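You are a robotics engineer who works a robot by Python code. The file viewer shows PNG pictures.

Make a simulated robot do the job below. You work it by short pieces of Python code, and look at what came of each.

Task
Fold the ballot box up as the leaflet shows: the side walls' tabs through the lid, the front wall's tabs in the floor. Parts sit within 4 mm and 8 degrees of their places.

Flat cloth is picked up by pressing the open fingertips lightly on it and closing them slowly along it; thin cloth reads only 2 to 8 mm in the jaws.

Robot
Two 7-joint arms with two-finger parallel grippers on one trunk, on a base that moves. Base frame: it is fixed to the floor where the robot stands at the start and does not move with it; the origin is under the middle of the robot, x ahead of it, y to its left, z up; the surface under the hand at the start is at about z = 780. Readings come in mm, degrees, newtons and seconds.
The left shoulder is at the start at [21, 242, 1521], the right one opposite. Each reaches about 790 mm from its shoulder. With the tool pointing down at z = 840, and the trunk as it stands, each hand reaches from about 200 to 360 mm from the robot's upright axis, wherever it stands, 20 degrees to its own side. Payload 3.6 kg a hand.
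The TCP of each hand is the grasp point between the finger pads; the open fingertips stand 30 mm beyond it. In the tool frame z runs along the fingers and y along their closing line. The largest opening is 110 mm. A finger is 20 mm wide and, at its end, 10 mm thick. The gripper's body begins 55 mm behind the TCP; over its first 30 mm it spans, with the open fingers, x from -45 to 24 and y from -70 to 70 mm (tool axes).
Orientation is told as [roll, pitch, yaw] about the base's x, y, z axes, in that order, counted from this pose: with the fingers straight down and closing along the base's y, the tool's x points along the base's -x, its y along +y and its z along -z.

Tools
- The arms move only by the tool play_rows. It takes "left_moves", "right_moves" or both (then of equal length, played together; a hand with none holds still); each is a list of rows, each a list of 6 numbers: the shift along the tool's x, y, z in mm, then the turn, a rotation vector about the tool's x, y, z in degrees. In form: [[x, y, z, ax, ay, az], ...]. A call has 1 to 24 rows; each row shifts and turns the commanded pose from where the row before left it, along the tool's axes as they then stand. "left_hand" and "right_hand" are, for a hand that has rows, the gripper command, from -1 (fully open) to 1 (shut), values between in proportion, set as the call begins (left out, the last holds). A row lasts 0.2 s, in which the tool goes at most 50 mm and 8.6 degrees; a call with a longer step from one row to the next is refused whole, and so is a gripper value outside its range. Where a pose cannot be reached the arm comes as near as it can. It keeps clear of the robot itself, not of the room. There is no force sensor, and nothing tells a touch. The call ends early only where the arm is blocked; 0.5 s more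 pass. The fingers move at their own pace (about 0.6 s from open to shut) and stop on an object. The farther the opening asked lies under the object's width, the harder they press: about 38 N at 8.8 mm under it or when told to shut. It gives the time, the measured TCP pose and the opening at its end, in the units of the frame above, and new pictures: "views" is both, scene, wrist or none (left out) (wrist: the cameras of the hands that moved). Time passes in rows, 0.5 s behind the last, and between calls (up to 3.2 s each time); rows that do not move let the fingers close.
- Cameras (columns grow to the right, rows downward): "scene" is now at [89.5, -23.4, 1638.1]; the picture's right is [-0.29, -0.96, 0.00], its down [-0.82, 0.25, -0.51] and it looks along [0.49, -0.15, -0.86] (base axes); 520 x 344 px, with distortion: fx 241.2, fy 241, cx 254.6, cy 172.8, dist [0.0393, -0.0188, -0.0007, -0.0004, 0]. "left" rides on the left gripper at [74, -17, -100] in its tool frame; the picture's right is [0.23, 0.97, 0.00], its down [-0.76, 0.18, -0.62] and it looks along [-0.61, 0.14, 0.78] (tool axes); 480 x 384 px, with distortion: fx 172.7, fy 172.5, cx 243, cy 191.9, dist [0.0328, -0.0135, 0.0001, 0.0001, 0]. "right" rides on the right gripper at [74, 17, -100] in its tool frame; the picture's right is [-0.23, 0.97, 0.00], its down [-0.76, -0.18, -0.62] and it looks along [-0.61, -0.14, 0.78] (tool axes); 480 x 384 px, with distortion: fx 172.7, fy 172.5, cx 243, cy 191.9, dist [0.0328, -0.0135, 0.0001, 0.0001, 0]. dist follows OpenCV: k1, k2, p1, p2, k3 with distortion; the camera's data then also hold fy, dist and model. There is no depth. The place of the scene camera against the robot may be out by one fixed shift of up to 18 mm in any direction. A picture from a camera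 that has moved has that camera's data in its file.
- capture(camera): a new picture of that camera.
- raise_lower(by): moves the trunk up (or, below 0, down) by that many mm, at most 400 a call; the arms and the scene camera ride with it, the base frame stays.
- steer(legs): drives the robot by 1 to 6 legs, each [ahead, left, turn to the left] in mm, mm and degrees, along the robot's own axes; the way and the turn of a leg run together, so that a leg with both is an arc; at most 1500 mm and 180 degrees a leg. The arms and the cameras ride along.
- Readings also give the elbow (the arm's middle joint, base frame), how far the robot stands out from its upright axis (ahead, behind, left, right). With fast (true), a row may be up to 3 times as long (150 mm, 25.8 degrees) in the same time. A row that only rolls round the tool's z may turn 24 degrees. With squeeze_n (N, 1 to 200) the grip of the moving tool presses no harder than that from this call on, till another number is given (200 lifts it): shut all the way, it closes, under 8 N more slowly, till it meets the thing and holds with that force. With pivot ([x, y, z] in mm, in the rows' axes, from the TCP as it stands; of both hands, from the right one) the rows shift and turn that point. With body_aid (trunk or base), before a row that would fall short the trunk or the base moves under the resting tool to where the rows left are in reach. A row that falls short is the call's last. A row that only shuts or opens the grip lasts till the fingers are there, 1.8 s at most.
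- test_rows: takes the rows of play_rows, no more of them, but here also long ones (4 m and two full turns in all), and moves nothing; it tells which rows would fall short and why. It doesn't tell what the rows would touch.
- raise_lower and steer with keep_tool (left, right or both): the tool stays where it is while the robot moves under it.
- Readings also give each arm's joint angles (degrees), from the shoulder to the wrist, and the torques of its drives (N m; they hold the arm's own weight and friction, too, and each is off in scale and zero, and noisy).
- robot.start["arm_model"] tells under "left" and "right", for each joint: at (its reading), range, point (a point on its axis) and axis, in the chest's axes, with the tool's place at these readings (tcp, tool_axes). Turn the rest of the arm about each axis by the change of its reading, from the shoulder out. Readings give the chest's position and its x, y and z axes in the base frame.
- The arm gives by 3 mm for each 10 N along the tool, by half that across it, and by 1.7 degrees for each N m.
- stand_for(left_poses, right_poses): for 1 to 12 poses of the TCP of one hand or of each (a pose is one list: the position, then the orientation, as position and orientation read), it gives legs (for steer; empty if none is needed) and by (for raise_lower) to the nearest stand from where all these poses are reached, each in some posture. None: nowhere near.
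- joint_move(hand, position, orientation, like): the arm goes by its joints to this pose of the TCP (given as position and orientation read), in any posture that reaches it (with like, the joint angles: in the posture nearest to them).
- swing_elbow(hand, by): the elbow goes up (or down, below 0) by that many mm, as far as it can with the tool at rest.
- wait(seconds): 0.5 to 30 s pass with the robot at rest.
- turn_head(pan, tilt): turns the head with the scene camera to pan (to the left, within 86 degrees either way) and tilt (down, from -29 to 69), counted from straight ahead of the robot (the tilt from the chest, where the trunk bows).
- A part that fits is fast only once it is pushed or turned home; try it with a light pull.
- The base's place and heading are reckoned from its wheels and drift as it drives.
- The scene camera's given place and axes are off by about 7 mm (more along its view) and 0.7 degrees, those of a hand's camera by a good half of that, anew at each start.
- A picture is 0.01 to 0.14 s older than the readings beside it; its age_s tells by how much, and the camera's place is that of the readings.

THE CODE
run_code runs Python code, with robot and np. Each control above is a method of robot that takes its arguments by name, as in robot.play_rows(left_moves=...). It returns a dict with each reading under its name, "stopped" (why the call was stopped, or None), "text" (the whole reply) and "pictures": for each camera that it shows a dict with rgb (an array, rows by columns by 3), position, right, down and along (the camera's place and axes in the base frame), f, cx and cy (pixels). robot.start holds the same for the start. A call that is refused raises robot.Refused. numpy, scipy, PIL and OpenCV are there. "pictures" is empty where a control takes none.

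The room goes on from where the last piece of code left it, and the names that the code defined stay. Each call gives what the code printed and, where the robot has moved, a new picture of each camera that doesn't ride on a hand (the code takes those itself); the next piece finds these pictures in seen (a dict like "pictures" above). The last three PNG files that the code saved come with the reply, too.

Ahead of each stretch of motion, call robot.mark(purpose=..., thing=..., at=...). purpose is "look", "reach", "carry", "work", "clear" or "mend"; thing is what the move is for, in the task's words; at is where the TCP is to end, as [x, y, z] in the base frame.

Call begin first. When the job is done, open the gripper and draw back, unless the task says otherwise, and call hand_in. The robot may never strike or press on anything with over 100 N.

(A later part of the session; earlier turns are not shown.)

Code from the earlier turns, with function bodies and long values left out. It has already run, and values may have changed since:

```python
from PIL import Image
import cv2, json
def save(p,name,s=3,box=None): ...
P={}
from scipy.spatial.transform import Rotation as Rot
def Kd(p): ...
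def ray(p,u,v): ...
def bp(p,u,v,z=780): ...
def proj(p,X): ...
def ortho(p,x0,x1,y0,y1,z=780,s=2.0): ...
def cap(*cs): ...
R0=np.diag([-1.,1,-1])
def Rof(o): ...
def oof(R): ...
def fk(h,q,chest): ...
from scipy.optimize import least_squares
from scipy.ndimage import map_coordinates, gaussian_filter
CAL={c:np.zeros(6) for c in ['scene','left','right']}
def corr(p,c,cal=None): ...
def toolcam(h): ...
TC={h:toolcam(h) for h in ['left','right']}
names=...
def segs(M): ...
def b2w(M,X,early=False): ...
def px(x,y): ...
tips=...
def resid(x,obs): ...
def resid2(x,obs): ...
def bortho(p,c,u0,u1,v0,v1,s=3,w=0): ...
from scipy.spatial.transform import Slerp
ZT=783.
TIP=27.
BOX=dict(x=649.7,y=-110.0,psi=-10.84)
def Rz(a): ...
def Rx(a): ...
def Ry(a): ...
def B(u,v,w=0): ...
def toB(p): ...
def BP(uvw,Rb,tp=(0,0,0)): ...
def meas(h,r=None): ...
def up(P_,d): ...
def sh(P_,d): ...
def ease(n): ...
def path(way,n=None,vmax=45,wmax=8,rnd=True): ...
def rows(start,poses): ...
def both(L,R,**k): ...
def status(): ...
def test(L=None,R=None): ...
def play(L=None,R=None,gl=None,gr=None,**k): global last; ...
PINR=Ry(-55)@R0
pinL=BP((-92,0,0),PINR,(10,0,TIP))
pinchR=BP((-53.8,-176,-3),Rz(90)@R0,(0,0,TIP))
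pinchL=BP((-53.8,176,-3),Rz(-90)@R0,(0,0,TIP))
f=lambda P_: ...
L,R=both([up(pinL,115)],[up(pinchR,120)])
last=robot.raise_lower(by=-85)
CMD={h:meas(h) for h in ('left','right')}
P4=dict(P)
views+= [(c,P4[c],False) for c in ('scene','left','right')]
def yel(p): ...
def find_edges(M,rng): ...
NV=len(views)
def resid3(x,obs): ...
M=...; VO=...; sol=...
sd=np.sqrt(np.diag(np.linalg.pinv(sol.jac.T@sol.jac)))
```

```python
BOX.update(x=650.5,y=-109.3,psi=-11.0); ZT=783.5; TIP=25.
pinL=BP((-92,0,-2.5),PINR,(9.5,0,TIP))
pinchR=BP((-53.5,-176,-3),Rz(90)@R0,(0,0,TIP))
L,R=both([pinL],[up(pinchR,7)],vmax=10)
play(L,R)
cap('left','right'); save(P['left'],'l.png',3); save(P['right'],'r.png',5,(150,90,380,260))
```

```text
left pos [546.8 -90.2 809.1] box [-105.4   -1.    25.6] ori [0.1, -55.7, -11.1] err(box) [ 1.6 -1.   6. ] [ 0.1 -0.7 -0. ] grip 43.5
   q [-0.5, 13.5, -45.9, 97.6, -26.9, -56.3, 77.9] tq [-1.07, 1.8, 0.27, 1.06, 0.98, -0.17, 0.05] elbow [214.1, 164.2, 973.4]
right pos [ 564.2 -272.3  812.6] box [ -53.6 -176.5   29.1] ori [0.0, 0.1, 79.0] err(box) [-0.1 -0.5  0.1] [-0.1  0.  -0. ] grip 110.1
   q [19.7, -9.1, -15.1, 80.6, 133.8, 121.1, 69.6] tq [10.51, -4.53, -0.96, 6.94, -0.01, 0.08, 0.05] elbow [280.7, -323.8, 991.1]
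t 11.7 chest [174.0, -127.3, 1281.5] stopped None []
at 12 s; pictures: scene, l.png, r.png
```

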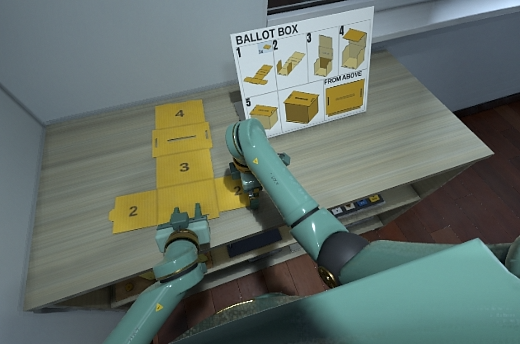

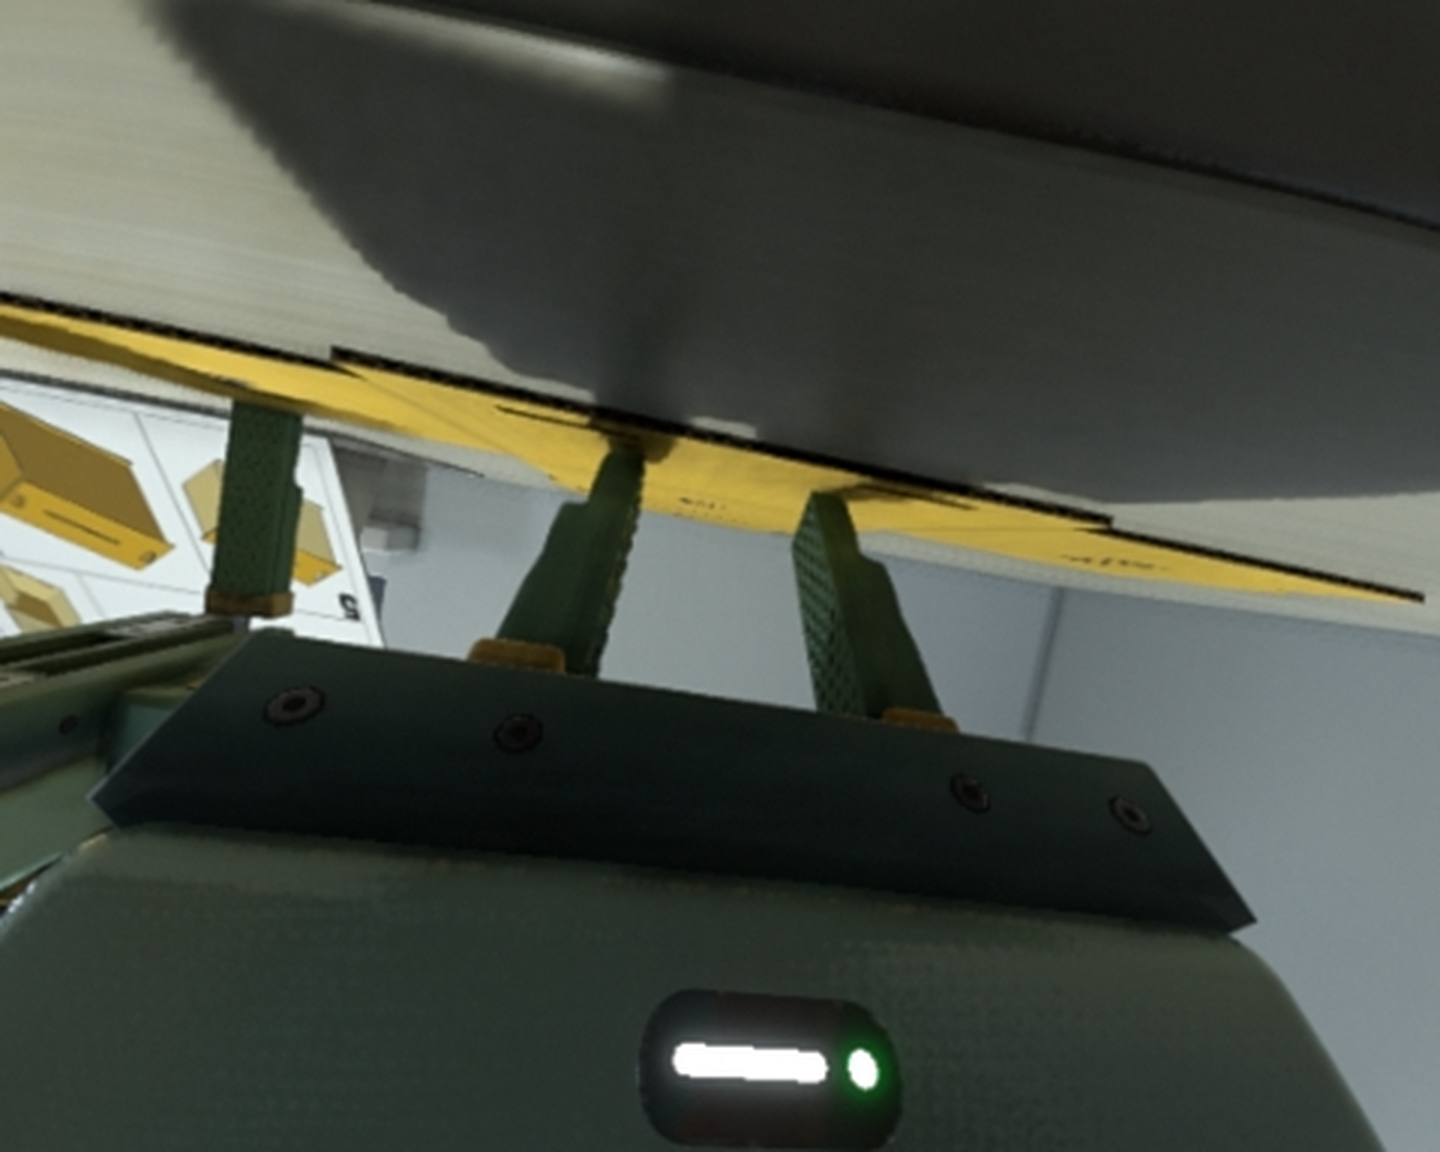

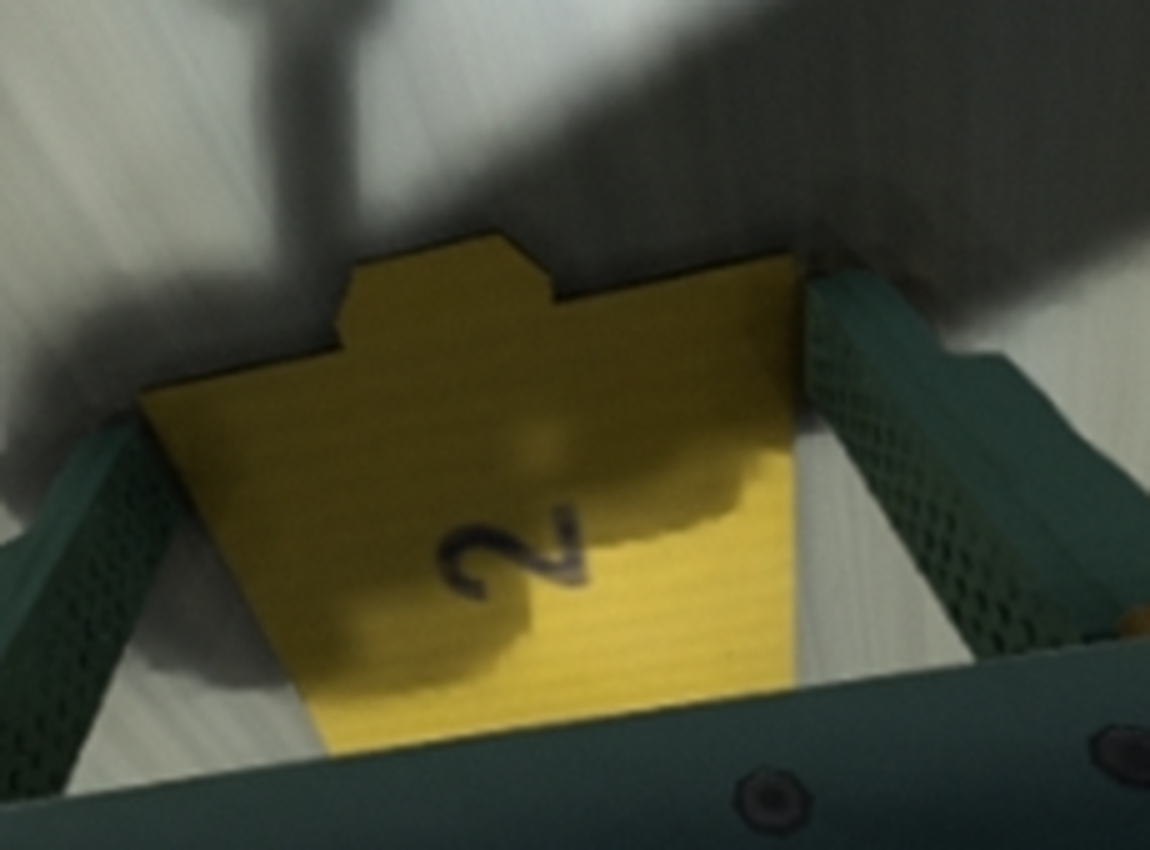

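```python
TIP=30.
def simfold(traj,Lw=110.8,ends=False,res=0.1):
    # traj: pad tip centre (out, up) from hinge; pad x +-9.5, depth 0..55
    th=0;out=[]
    for a,b in zip(traj[:-1],traj[1:]):
        for k in range(20):
            p=a+(b-a)*k/20; d=(b-a)/20
            e=np.array([np.cos(th),np.sin(th)]);n=np.array([-e[1],e[0]])
            r,t=np.meshgrid(np.arange(70,Lw+.01,.4),[-1.4,-.7,0,.7,1.4]);r=r.ravel();t=t.ravel()
            X=r[:,None]*e+t[:,None]*n-p; ok=(abs(X[:,0])<9.5)&(X[:,1]>0)
            if ok.sum()==0: return out+[('lost',)]
            rr=r[ok]
            if ends: rr=np.array([rr.min(),rr.max()])
            ds=np.linspace(-.5,2,501)*np.linalg.norm(d)/100
            c=np.sqrt((d@e)**2+(d@n-rr[None]*ds[:,None])**2).mean(1)+res*100*abs(ds)
            th+=ds[c.argmin()]
        out.append((round(np.degrees(th),1),round(r[ok].min()),round(r[ok].max()),X[ok].mean(0).round(1).tolist()))
    return out
def foldtraj(r0,angs,dmax=7,dx=0):
    T=[]
    for a in angs:
        s=np.clip((a-15)/60,0,1); dep=1.5+dmax*s
        T.append([ (r0+dx*s)*np.cos(np.radians(a)), (r0+dx*s)*np.sin(np.radians(a))-dep])
    return np.array(T)
angs=np.arange(0,131,10)
for r0,dm,dx in ((96,7,3),(101,7,0),(101,10,0),(101,12,2)):
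    for ends in (False,True):
        print(r0,dm,dx,ends,simfold(foldtraj(r0,angs,dm,dx),ends=ends)[::2])
```

```text
96 7 3 False [(np.float64(9.8), 86, 106, [1.5, 1.6]), (np.float64(28.0), 94, 106, [5.0, 2.3]), (np.float64(46.0), 95, 105, [6.5, 3.0]), (np.float64(64.8), 93, 104, [7.6, 3.9]), (np.float64(84.6), 91, 111, [8.6, 7.9]), (np.float64(103.4), 99, 111, [8.5, 18.8]), (np.float64(121.4), 102, 111, [7.6, 24.0])]
96 7 3 True [(np.float64(9.4), 86, 105, [2.0, 1.3]), (np.float64(27.2), 96, 105, [6.3, 1.6]), (np.float64(45.1), 96, 104, [7.5, 2.0]), (np.float64(63.8), 94, 101, [8.3, 2.4]), (np.float64(83.8), 91, 100, [9.0, 4.0]), (np.float64(102.2), 109, 111, [9.3, 22.5]), (np.float64(119.8), 107, 111, [8.7, 27.1])]
101 7 0 False [(np.float64(9.8), 92, 110, [1.4, 1.6]), (np.float64(28.0), 98, 110, [5.1, 2.3]), (np.float64(46.1), 98, 108, [6.6, 2.9]), (np.float64(64.8), 96, 106, [7.7, 3.8]), (np.float64(84.6), 93, 111, [8.6, 7.3]), (np.float64(103.7), 100, 111, [8.5, 17.0]), (np.float64(122.1), 102, 111, [7.6, 21.9])]
101 7 0 True [(np.float64(9.4), 92, 110, [2.1, 1.3]), (np.float64(27.4), 100, 110, [6.1, 1.7]), (np.float64(45.4), 100, 107, [7.4, 2.1]), (np.float64(64.0), 96, 103, [8.3, 2.5]), (np.float64(83.9), 93, 103, [9.0, 4.2]), (np.float64(102.6), 108, 111, [9.2, 20.2]), (np.float64(120.6), 107, 111, [8.6, 24.8])]
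101 10 0 False [(np.float64(9.8), 92, 110, [1.4, 1.6]), (np.float64(27.7), 98, 110, [5.0, 2.3]), (np.float64(45.4), 97, 107, [6.6, 2.9]), (np.float64(64.0), 93, 103, [7.8, 3.4]), (np.float64(84.3), 90, 109, [8.7, 7.5]), (np.float64(103.5), 101, 111, [8.6, 20.6]), (np.float64(121.8), 103, 111, [7.9, 25.5])]
101 10 0 True [(np.float64(9.4), 92, 110, [2.1, 1.3]), (np.float64(27.1), 100, 110, [6.1, 1.8]), (np.float64(44.7), 98, 106, [7.4, 2.1]), (np.float64(63.3), 94, 100, [8.3, 2.3]), (np.float64(83.7), 90, 99, [9.0, 3.7]), (np.float64(102.6), 109, 111, [9.3, 23.6]), (np.float64(120.5), 107, 111, [8.7, 28.0])]
101 12 2 False [(np.float64(9.8), 92, 110, [1.4, 1.6]), (np.float64(27.5), 98, 110, [5.0, 2.3]), (np.float64(45.0), 98, 108, [6.6, 2.9]), (np.float64(63.7), 94, 103, [7.8, 3.4]), (np.float64(84.3), 90, 109, [8.7, 7.5]), (np.float64(103.9), 101, 111, [8.6, 20.6]), (np.float64(122.6), 103, 111, [7.9, 25.3])]
101 12 2 True [(np.float64(9.4), 92, 110, [2.1, 1.3]), (np.float64(26.8), 100, 110, [6.0, 1.7]), (np.float64(44.3), 99, 106, [7.4, 2.1]), (np.float64(62.9), 94, 101, [8.3, 2.3]), (np.float64(83.7), 90, 99, [9.1, 3.7]), (np.float64(102.9), 109, 111, [9.2, 23.6]), (np.float64(121.3), 107, 111, [8.7, 27.7])]
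at 12 s; pictures: none, as the robot has not moved
```

```python
HV=80.; HW=-1.5; UC=-53.5
def wallpose(s,out,upz,tilt=0):   # s=-1 right, +1 left; tip centre (out,up) from the hinge
    return BP((UC,s*(HV+out),HW+upz),Rx(-s*tilt)@Rz(-90*s)@R0,(0,0,TIP))
robot.mark(purpose="reach",thing="right side wall",at=[float(a) for a in wallpose(-1,98,-2.3)[0]])
play(R=[wallpose(-1,98,-1),wallpose(-1,98,-2.3)])
play(R=[CMD['right']],gr=0,squeeze_n=8)
cap('left','right'); save(P['left'],'l.png',6,(0,80,220,230)); save(P['right'],'r.png',5,(150,90,380,260))
```

```text
left pos [546.7 -90.2 809. ] box [-105.5   -1.1   25.5] ori [0.1, -55.8, -11.0] err(box) [ 1.5 -1.1  5.9] [ 0.1 -0.8  0.1] grip 43.5
   q [-0.5, 13.5, -45.9, 97.6, -27.0, -56.2, 78.0] tq [-0.65, 1.65, 0.1, 0.36, 1.04, -0.23, -0.04] elbow [216.8, 163.4, 970.4]
right pos [ 562.1 -271.8  810.2] box [ -55.8 -176.4   26.7] ori [0.0, 0.1, 79.0] err(box) [-2.3  1.6  0.5] [-0.1  0.   0. ] grip 110.1
   q [19.3, -9.1, -14.9, 80.8, 133.9, 120.7, 69.6] tq [9.99, -3.91, -0.81, 6.92, 0.04, 0.03, 0.05] elbow [281.3, -324.4, 990.7]
t 12.3 chest [173.9, -127.3, 1281.3] stopped None []
left pos [546.8 -90.3 809. ] box [-105.4   -1.1   25.5] ori [0.1, -55.8, -11.0] err(box) [ 1.6 -1.1  5.9] [ 0.1 -0.8  0.1] grip 43.5
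   q [-0.5, 13.5, -45.9, 97.6, -27.0, -56.2, 78.0] tq [-0.59, 2.01, 0.26, 0.52, 0.98, -0.24, -0.01] elbow [216.8, 163.4, 970.4]
right pos [ 563.9 -273.2  809.6] box [ -53.7 -177.4   26.1] ori [-0.1, 0.1, 79.0] err(box) [-0.2  0.6 -0.1] [-0.1 -0.1  0. ] grip 105.4
   q [19.3, -9.1, -14.9, 80.8, 134.0, 120.6, 69.6] tq [9.27, -4.63, -0.9, 6.13, 0.17, 0.33, 0.02] elbow [281.3, -324.4, 990.7]
t 13.1 chest [174.1, -127.3, 1281.3] stopped None []
at 13 s; pictures: scene, l.png, r.png
```

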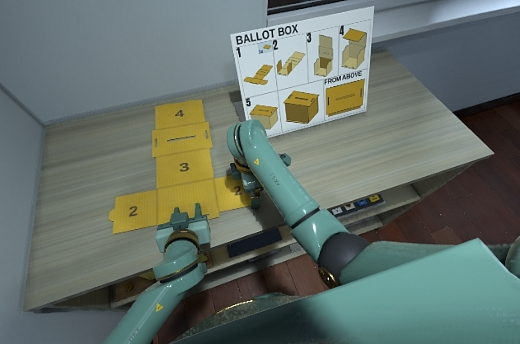

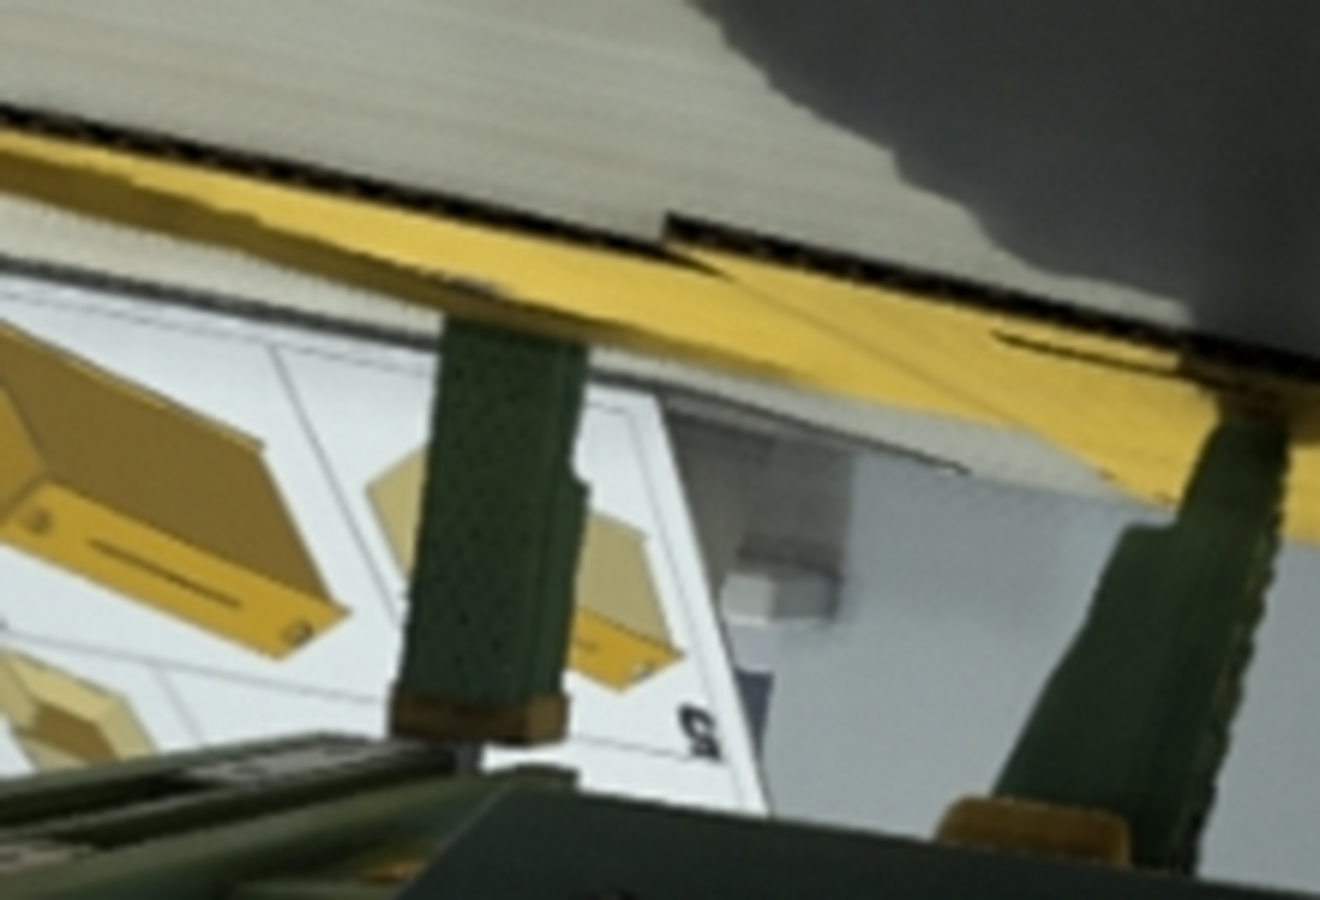

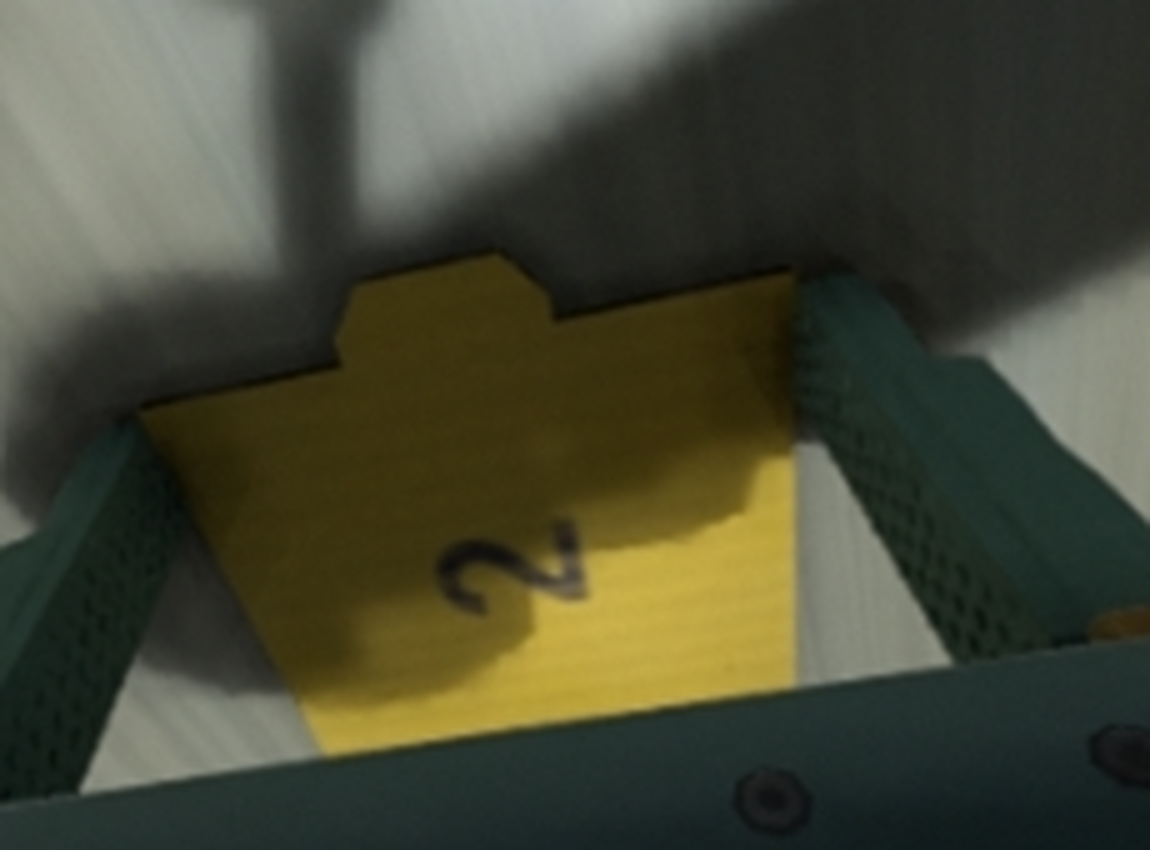

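```python
def arcpose(s,a,r=98,dep=2.0,tilt=0):
    a_=np.radians(a); return BP((UC,s*(HV+r*np.cos(a_)),HW+r*np.sin(a_)),Rx(s*tilt)@Rz(-90*s)@R0,(0,0,TIP-dep))
pp=arcpose(-1,55,tilt=15); print((Rz(BOX['psi']).T@pp[1])[:,2])
R=[arcpose(-1,55*e,97.5,2.0+1.0*e,18*e) for e in ease(10)]
test(R=R)
robot.mark(purpose="work",thing="right side wall",at=[float(a) for a in R[-1][0]])
play(R=R)
cap('left','right','scene'); save(P['left'],'l.png',3); save(P['right'],'r.png',3)
```

```text
[-1.42505628e-18 -2.58819045e-01 -9.65925826e-01]
every row is in reach
left pos [546.5 -90.5 809. ] box [-105.7   -1.4   25.5] ori [0.1, -55.8, -11.0] err(box) [ 1.4 -1.4  5.9] [ 0.1 -0.8  0.1] grip 43.5
   q [-0.5, 13.5, -45.9, 97.7, -27.0, -56.2, 77.9] tq [-0.38, 1.97, 0.19, 0.3, 1.03, -0.3, -0.05] elbow [216.8, 163.4, 970.4]
right pos [ 573.4 -224.2  888.7] box [ -53.8 -127.5  105.2] ori [0.2, 18.3, 79.2] err(box) [-0.3  0.1  1.2] [-0.3  0.2  0.1] grip 105.5
   q [35.1, -8.1, -39.7, 75.2, 110.8, 158.6, 62.4] tq [11.87, -7.06, 1.23, 6.35, 0.09, -0.05, 0.21] elbow [346.3, -326.5, 1029.4]
t 15.5 chest [173.5, -126.9, 1281.7] stopped None []
at 15 s; pictures: scene, l.png, r.png
```

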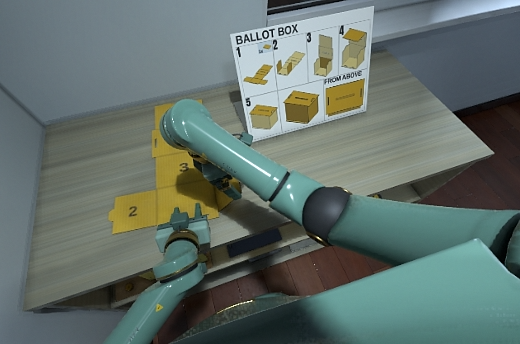

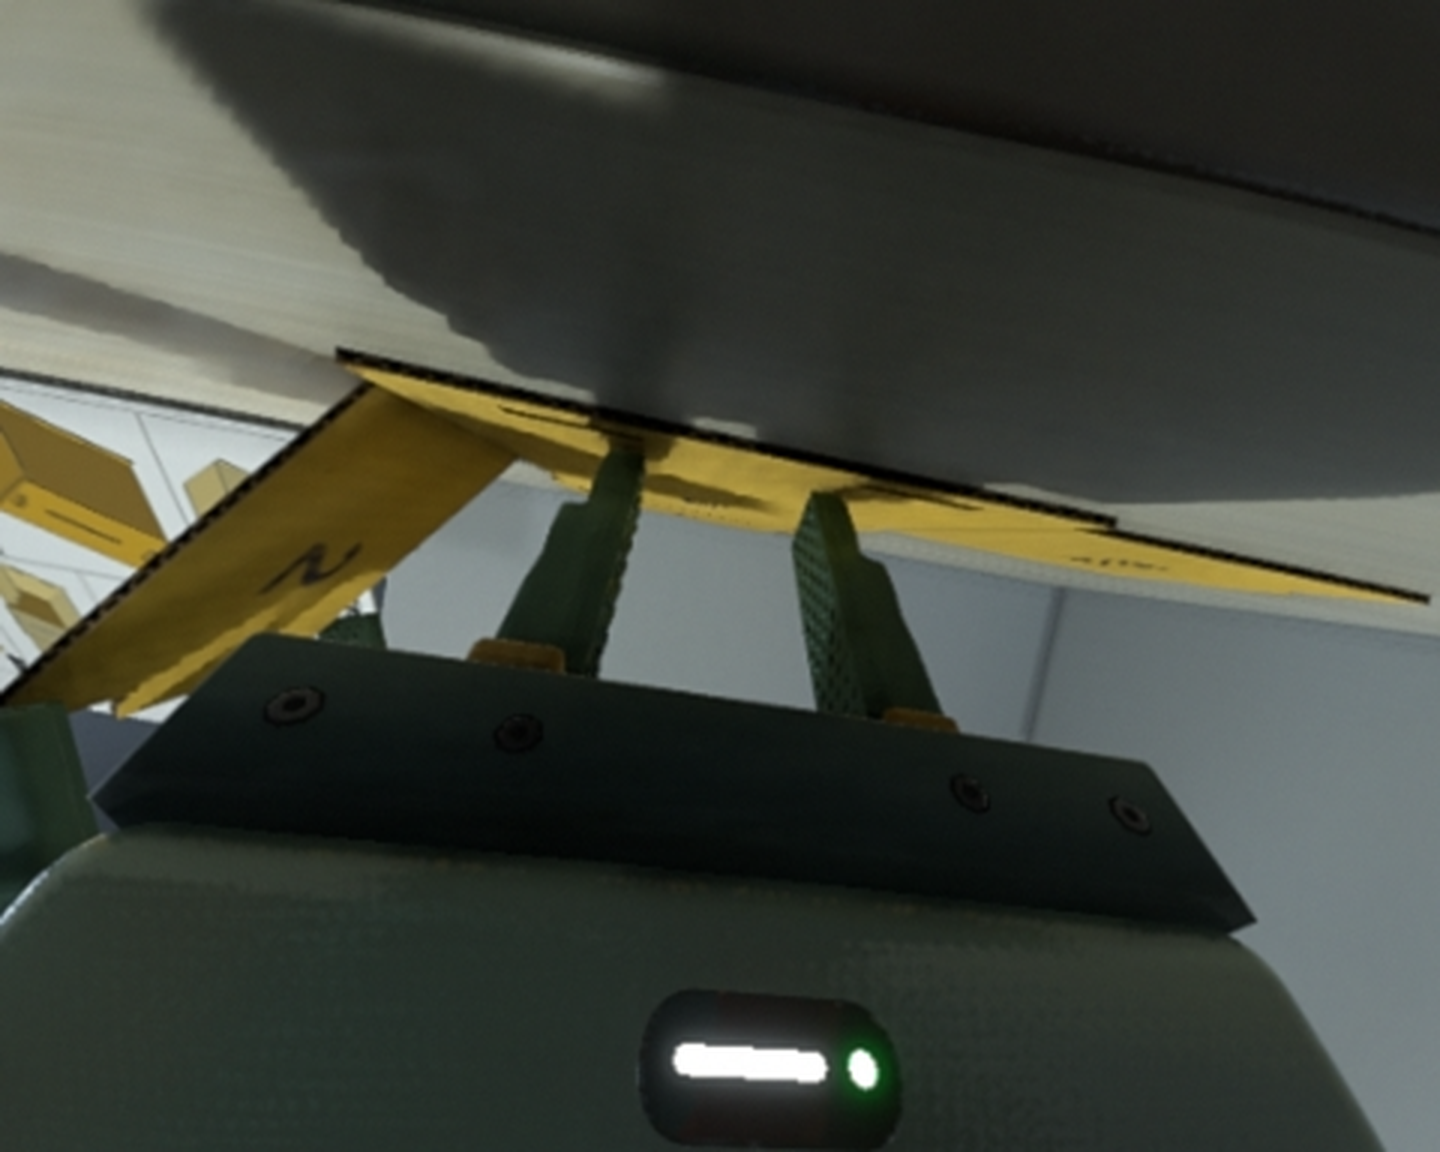

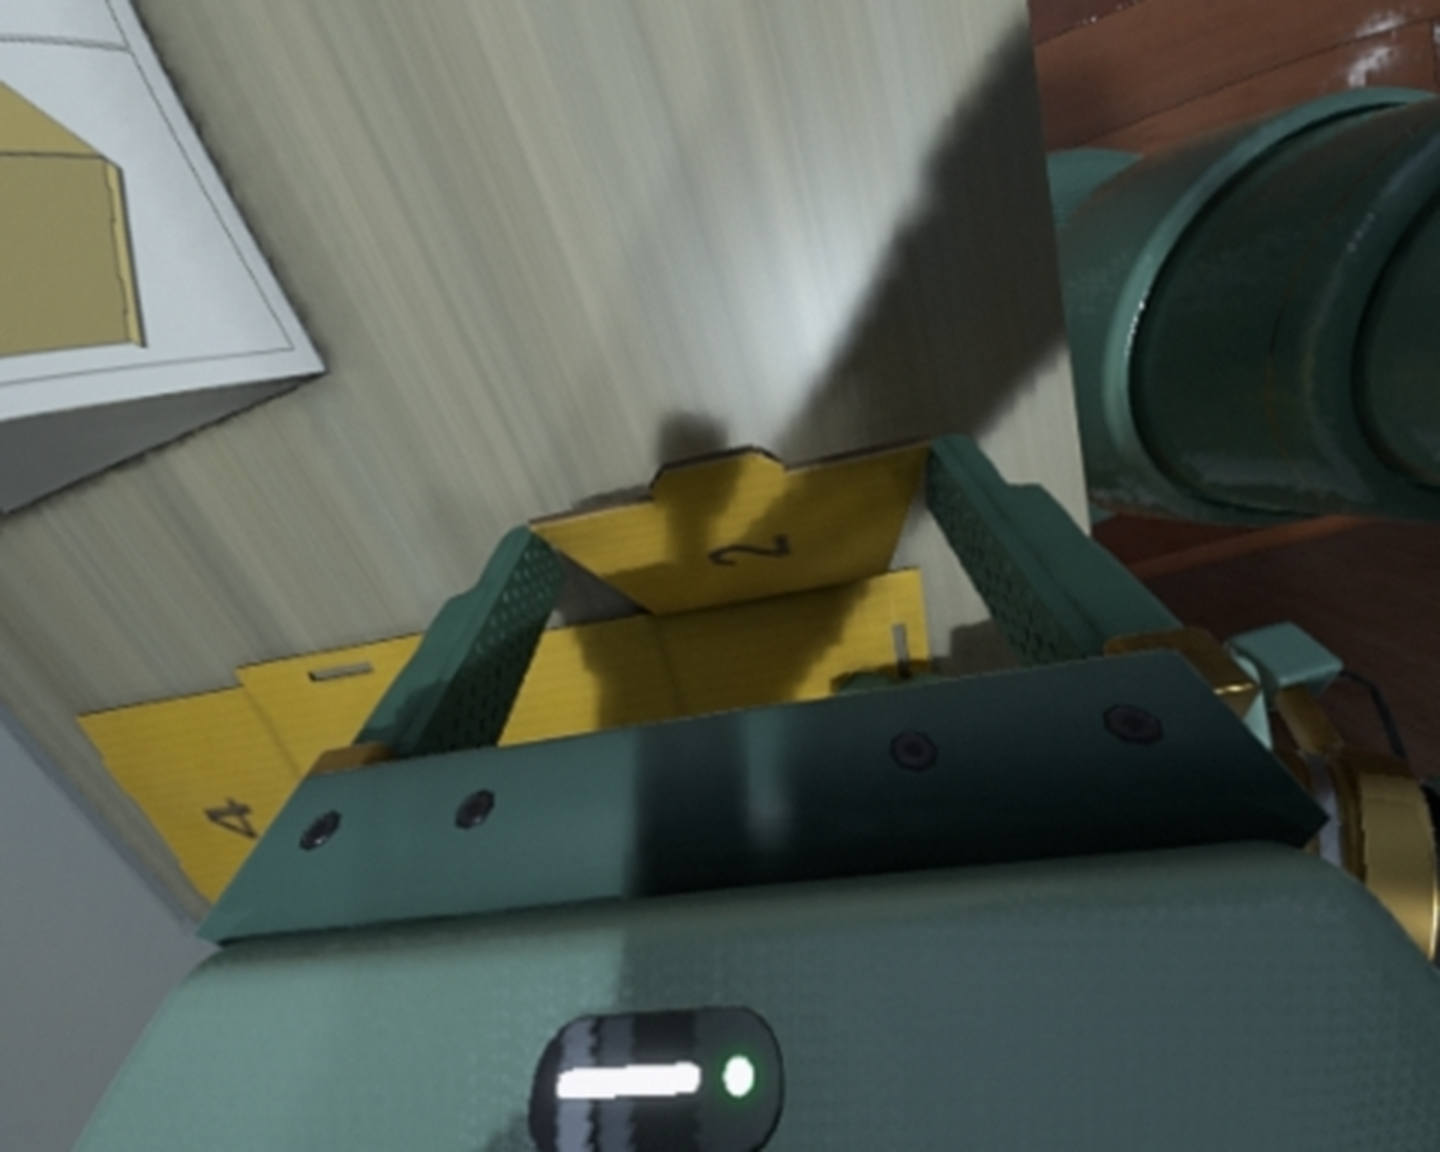

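```python
def plane_img(p,c,O,A,Bv,a0,a1,b0,b1,s=4,grid=True):
    # image of a plane in box coords: columns along A, rows up along Bv
    As=np.arange(a0,a1,1/s); Bs=np.arange(b1,b0,-1/s); Bb,Aa=np.meshgrid(Bs,As,indexing='ij')
    X=np.array(O,float)+Aa.reshape(-1,1)*np.array(A,float)+Bb.reshape(-1,1)*np.array(Bv,float)
    Xw=X@Rz(BOX['psi']).T+[BOX['x'],BOX['y'],ZT]
    uv=proj(corr(p,c),Xw).reshape(*Aa.shape,2).astype(np.float32)
    im=cv2.remap(p['rgb'],uv[...,0],uv[...,1],cv2.INTER_CUBIC)
    im=np.clip(255*(im/255.)**0.7,0,255).astype(np.uint8)
    if grid:
        for a in range(int(np.ceil(a0/10)*10),int(a1),10):
            for b in range(int(np.ceil(b0/10)*10),int(b1),10):
                cv2.circle(im,(int(round((a-a0)*s)),int(round((b1-b)*s))),1 if (a%50 or b%50) else 2,(255,0,0),-1)
            if a%50==0: cv2.putText(im,str(a),(int((a-a0)*s)-12,14),0,0.45,(0,0,255),1)
        for b in range(int(np.ceil(b0/50)*50),int(b1),50): cv2.putText(im,str(b),(2,int((b1-b)*s)+4),0,0.45,(0,0,255),1)
    return im
def frontview(c,p=None,s=4): return plane_img(p or P[c],c,(-106.6,0,0),(0,-1,0),(0,0,1),-200,200,-15,130,s)
a=frontview('left'); P5=dict(P)
robot.mark(purpose="work",thing="right side wall",at=[float(x) for x in CMD['right'][0]])
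play(R=[CMD['right']],gr=110)
cap('left','right'); P6=dict(P)
Image.fromarray(np.vstack([a,frontview('left')])).save('o1.png'); save(P['right'],'r.png',3)
```

```text
left pos [546.7 -90.2 809. ] box [-105.5   -1.1   25.5] ori [0.1, -55.8, -11.0] err(box) [ 1.5 -1.1  5.9] [ 0.1 -0.8  0.1] grip 43.5
   q [-0.5, 13.5, -45.9, 97.7, -26.9, -56.3, 77.9] tq [-0.68, 2.4, 0.12, 0.72, 1.0, -0.27, 0.02] elbow [216.8, 163.4, 970.4]
right pos [ 573.1 -222.5  887.6] box [ -54.4 -125.9  104.1] ori [0.1, 18.0, 79.1] err(box) [-0.9  1.7  0.1] [-0.   0.1  0.1] grip 109.5
   q [34.9, -8.4, -39.5, 75.2, 110.9, 158.2, 62.6] tq [12.4, -5.68, 1.36, 6.16, -0.17, -0.07, 0.01] elbow [348.2, -327.5, 1027.9]
t 16.0 chest [173.9, -126.6, 1281.7] stopped None []
at 16 s; pictures: scene, o1.png, r.png
```

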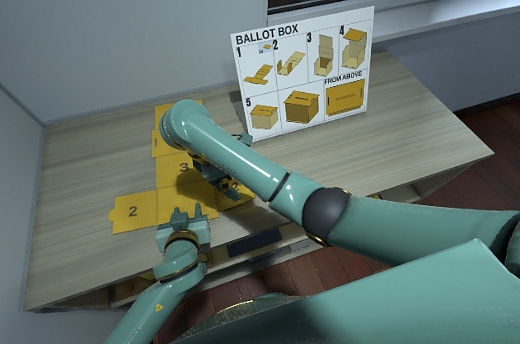

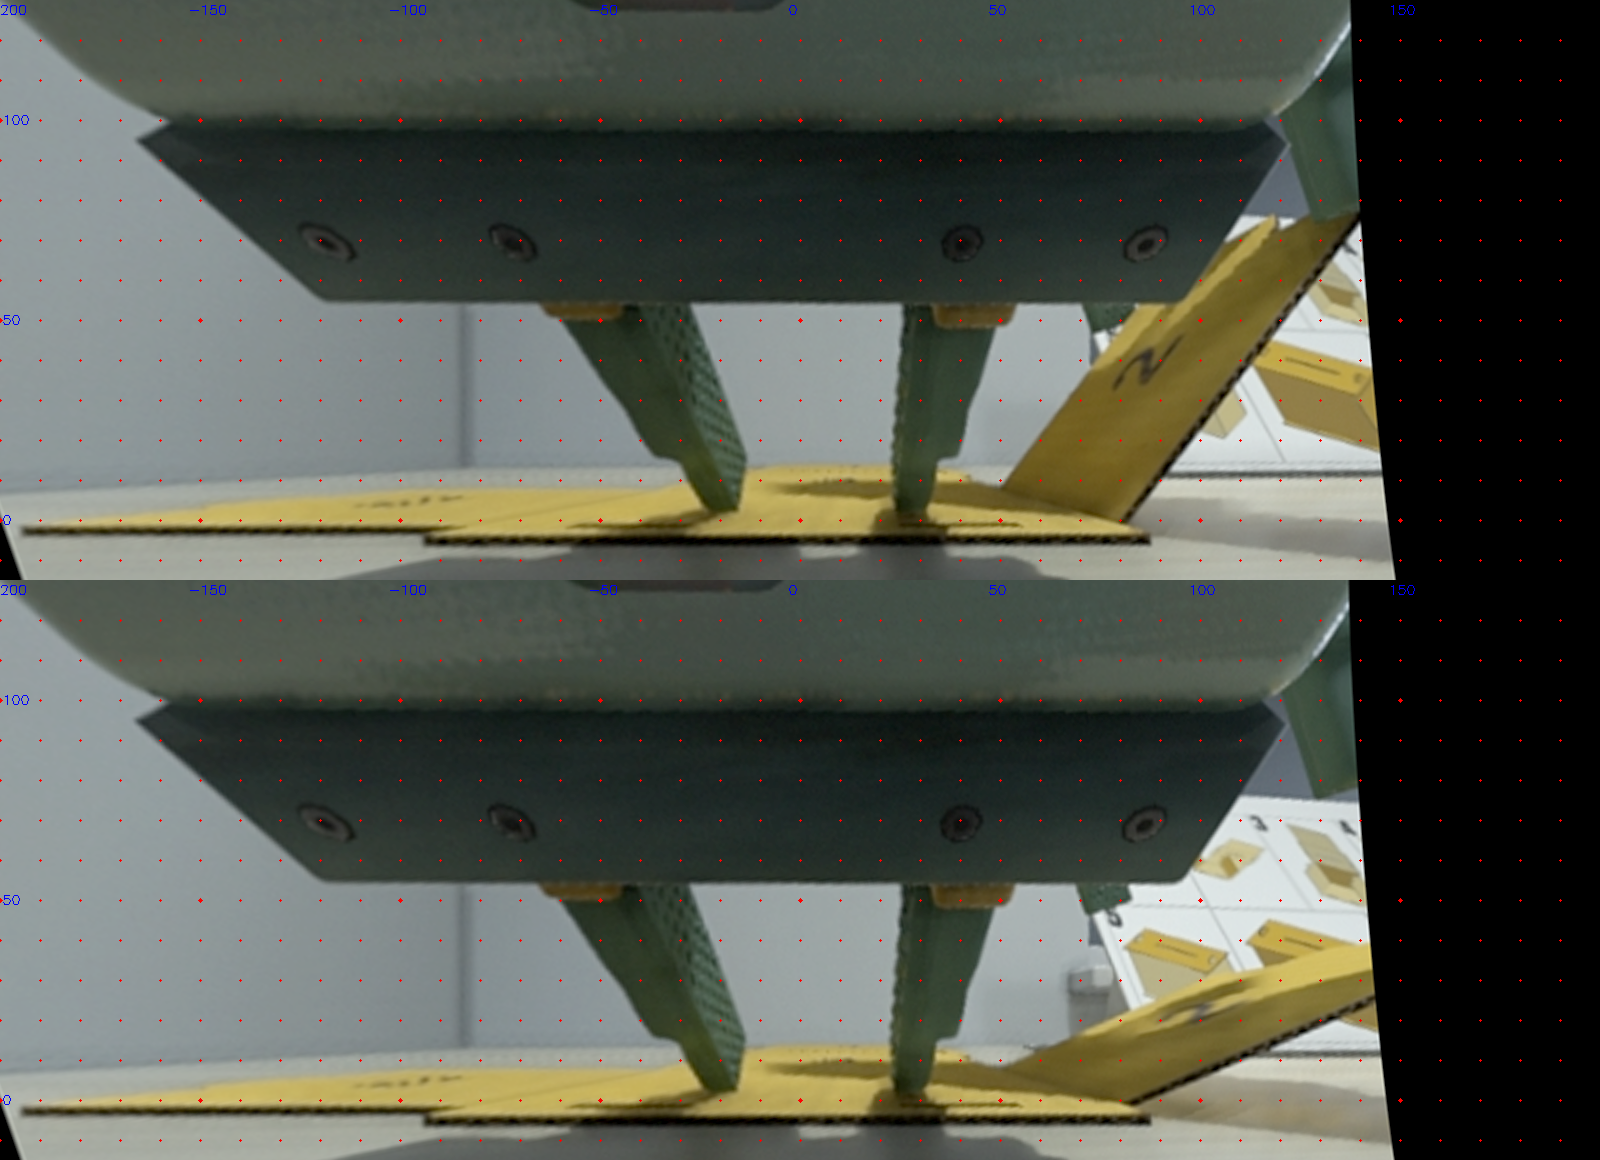

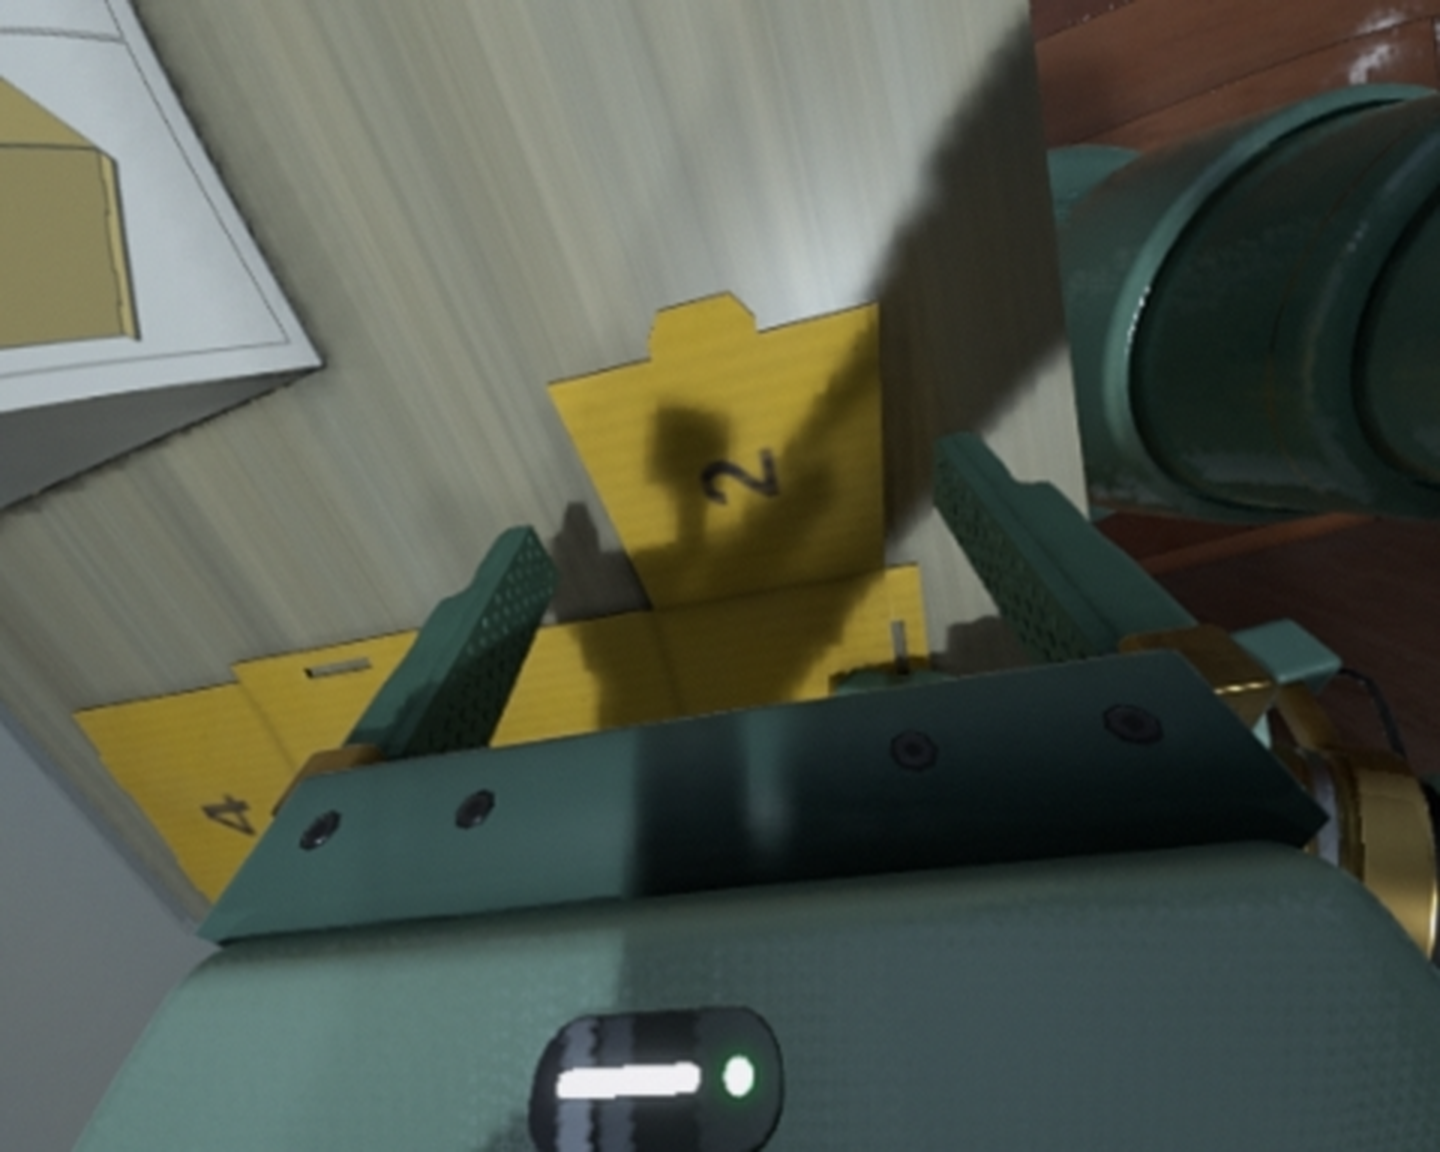

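```python
LW=110.8
def cornerpose(s,out,upz,tilt=30):
    return BP((UC,s*(HV+out),HW+upz),Rx(-s*tilt)@Rz(-90*s)@R0,(-9.5,0,TIP))
def pushpose(s,a):
    a_=np.radians(a); e=np.array([np.cos(a_),np.sin(a_)]); n=np.array([-e[1],e[0]])
    c=LW*e-1.5*n-16*np.array([.5,.866]) if a<60 else (LW-16)*e-1.5*n
    return cornerpose(s,*c)
print((Rz(BOX['psi']).T@pushpose(-1,30)[1]).round(2))
A=path([CMD['right'],cornerpose(-1,116,64,10),cornerpose(-1,112,38,27),pushpose(-1,20)],vmax=30)
Bp=[pushpose(-1,20+(112-20)*e) for e in ease(12)]
print(len(A)); test(R=A+Bp)
robot.mark(purpose="work",thing="right side wall",at=[float(x) for x in Bp[-1][0]])
play(R=A+Bp,gr=64)
cap('left','right'); P7=dict(P); a=frontview('left')
Image.fromarray(a).save('o1.png'); save(P['right'],'r.png',3)
```

```text
[[-0.   -1.   -0.  ]
 [-0.87  0.    0.5 ]
 [-0.5   0.   -0.87]]
8
right hand would fall short: row 19, 20 (row 19: the arm would meet the robot's body; short by 10.0 mm and 0.0 degrees; another posture of the arm reaches the last pose; with body_aid the robot looks for a place from which the rows are in reach)
left pos [546.8 -90.3 809. ] box [-105.4   -1.1   25.5] ori [0.1, -55.8, -11.0] err(box) [ 1.6 -1.1  5.9] [ 0.1 -0.8  0.1] grip 43.5
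   q [-0.5, 13.5, -45.9, 97.5, -27.1, -56.1, 78.0] tq [-1.1, 2.25, 0.22, 0.57, 1.04, -0.27, -0.03] elbow [220.0, 160.6, 970.7]
right pos [ 580.5 -183.1  896.4] box [-54.6 -85.8 112.9] ori [-0.1, -30.2, 79.1] err(box) [ -1.1 -16.7   4.7] [ 0.2 -0.1  0. ] grip 64.6
   q [20.7, -9.4, -15.1, 90.9, 163.0, 119.4, 76.2] tq [10.2, -5.22, -0.55, 6.85, 0.54, 0.11, -0.03] elbow [287.2, -322.5, 993.5]
t 20.2 chest [172.2, -127.2, 1282.1] stopped None ["right hand out of reach, approached as far as the arm can: row 19 (row 19: the arm would meet the robot's body; short by 10.0 mm and 0.0 degrees)"]
at 20 s; pictures: scene, o1.png, r.png
```

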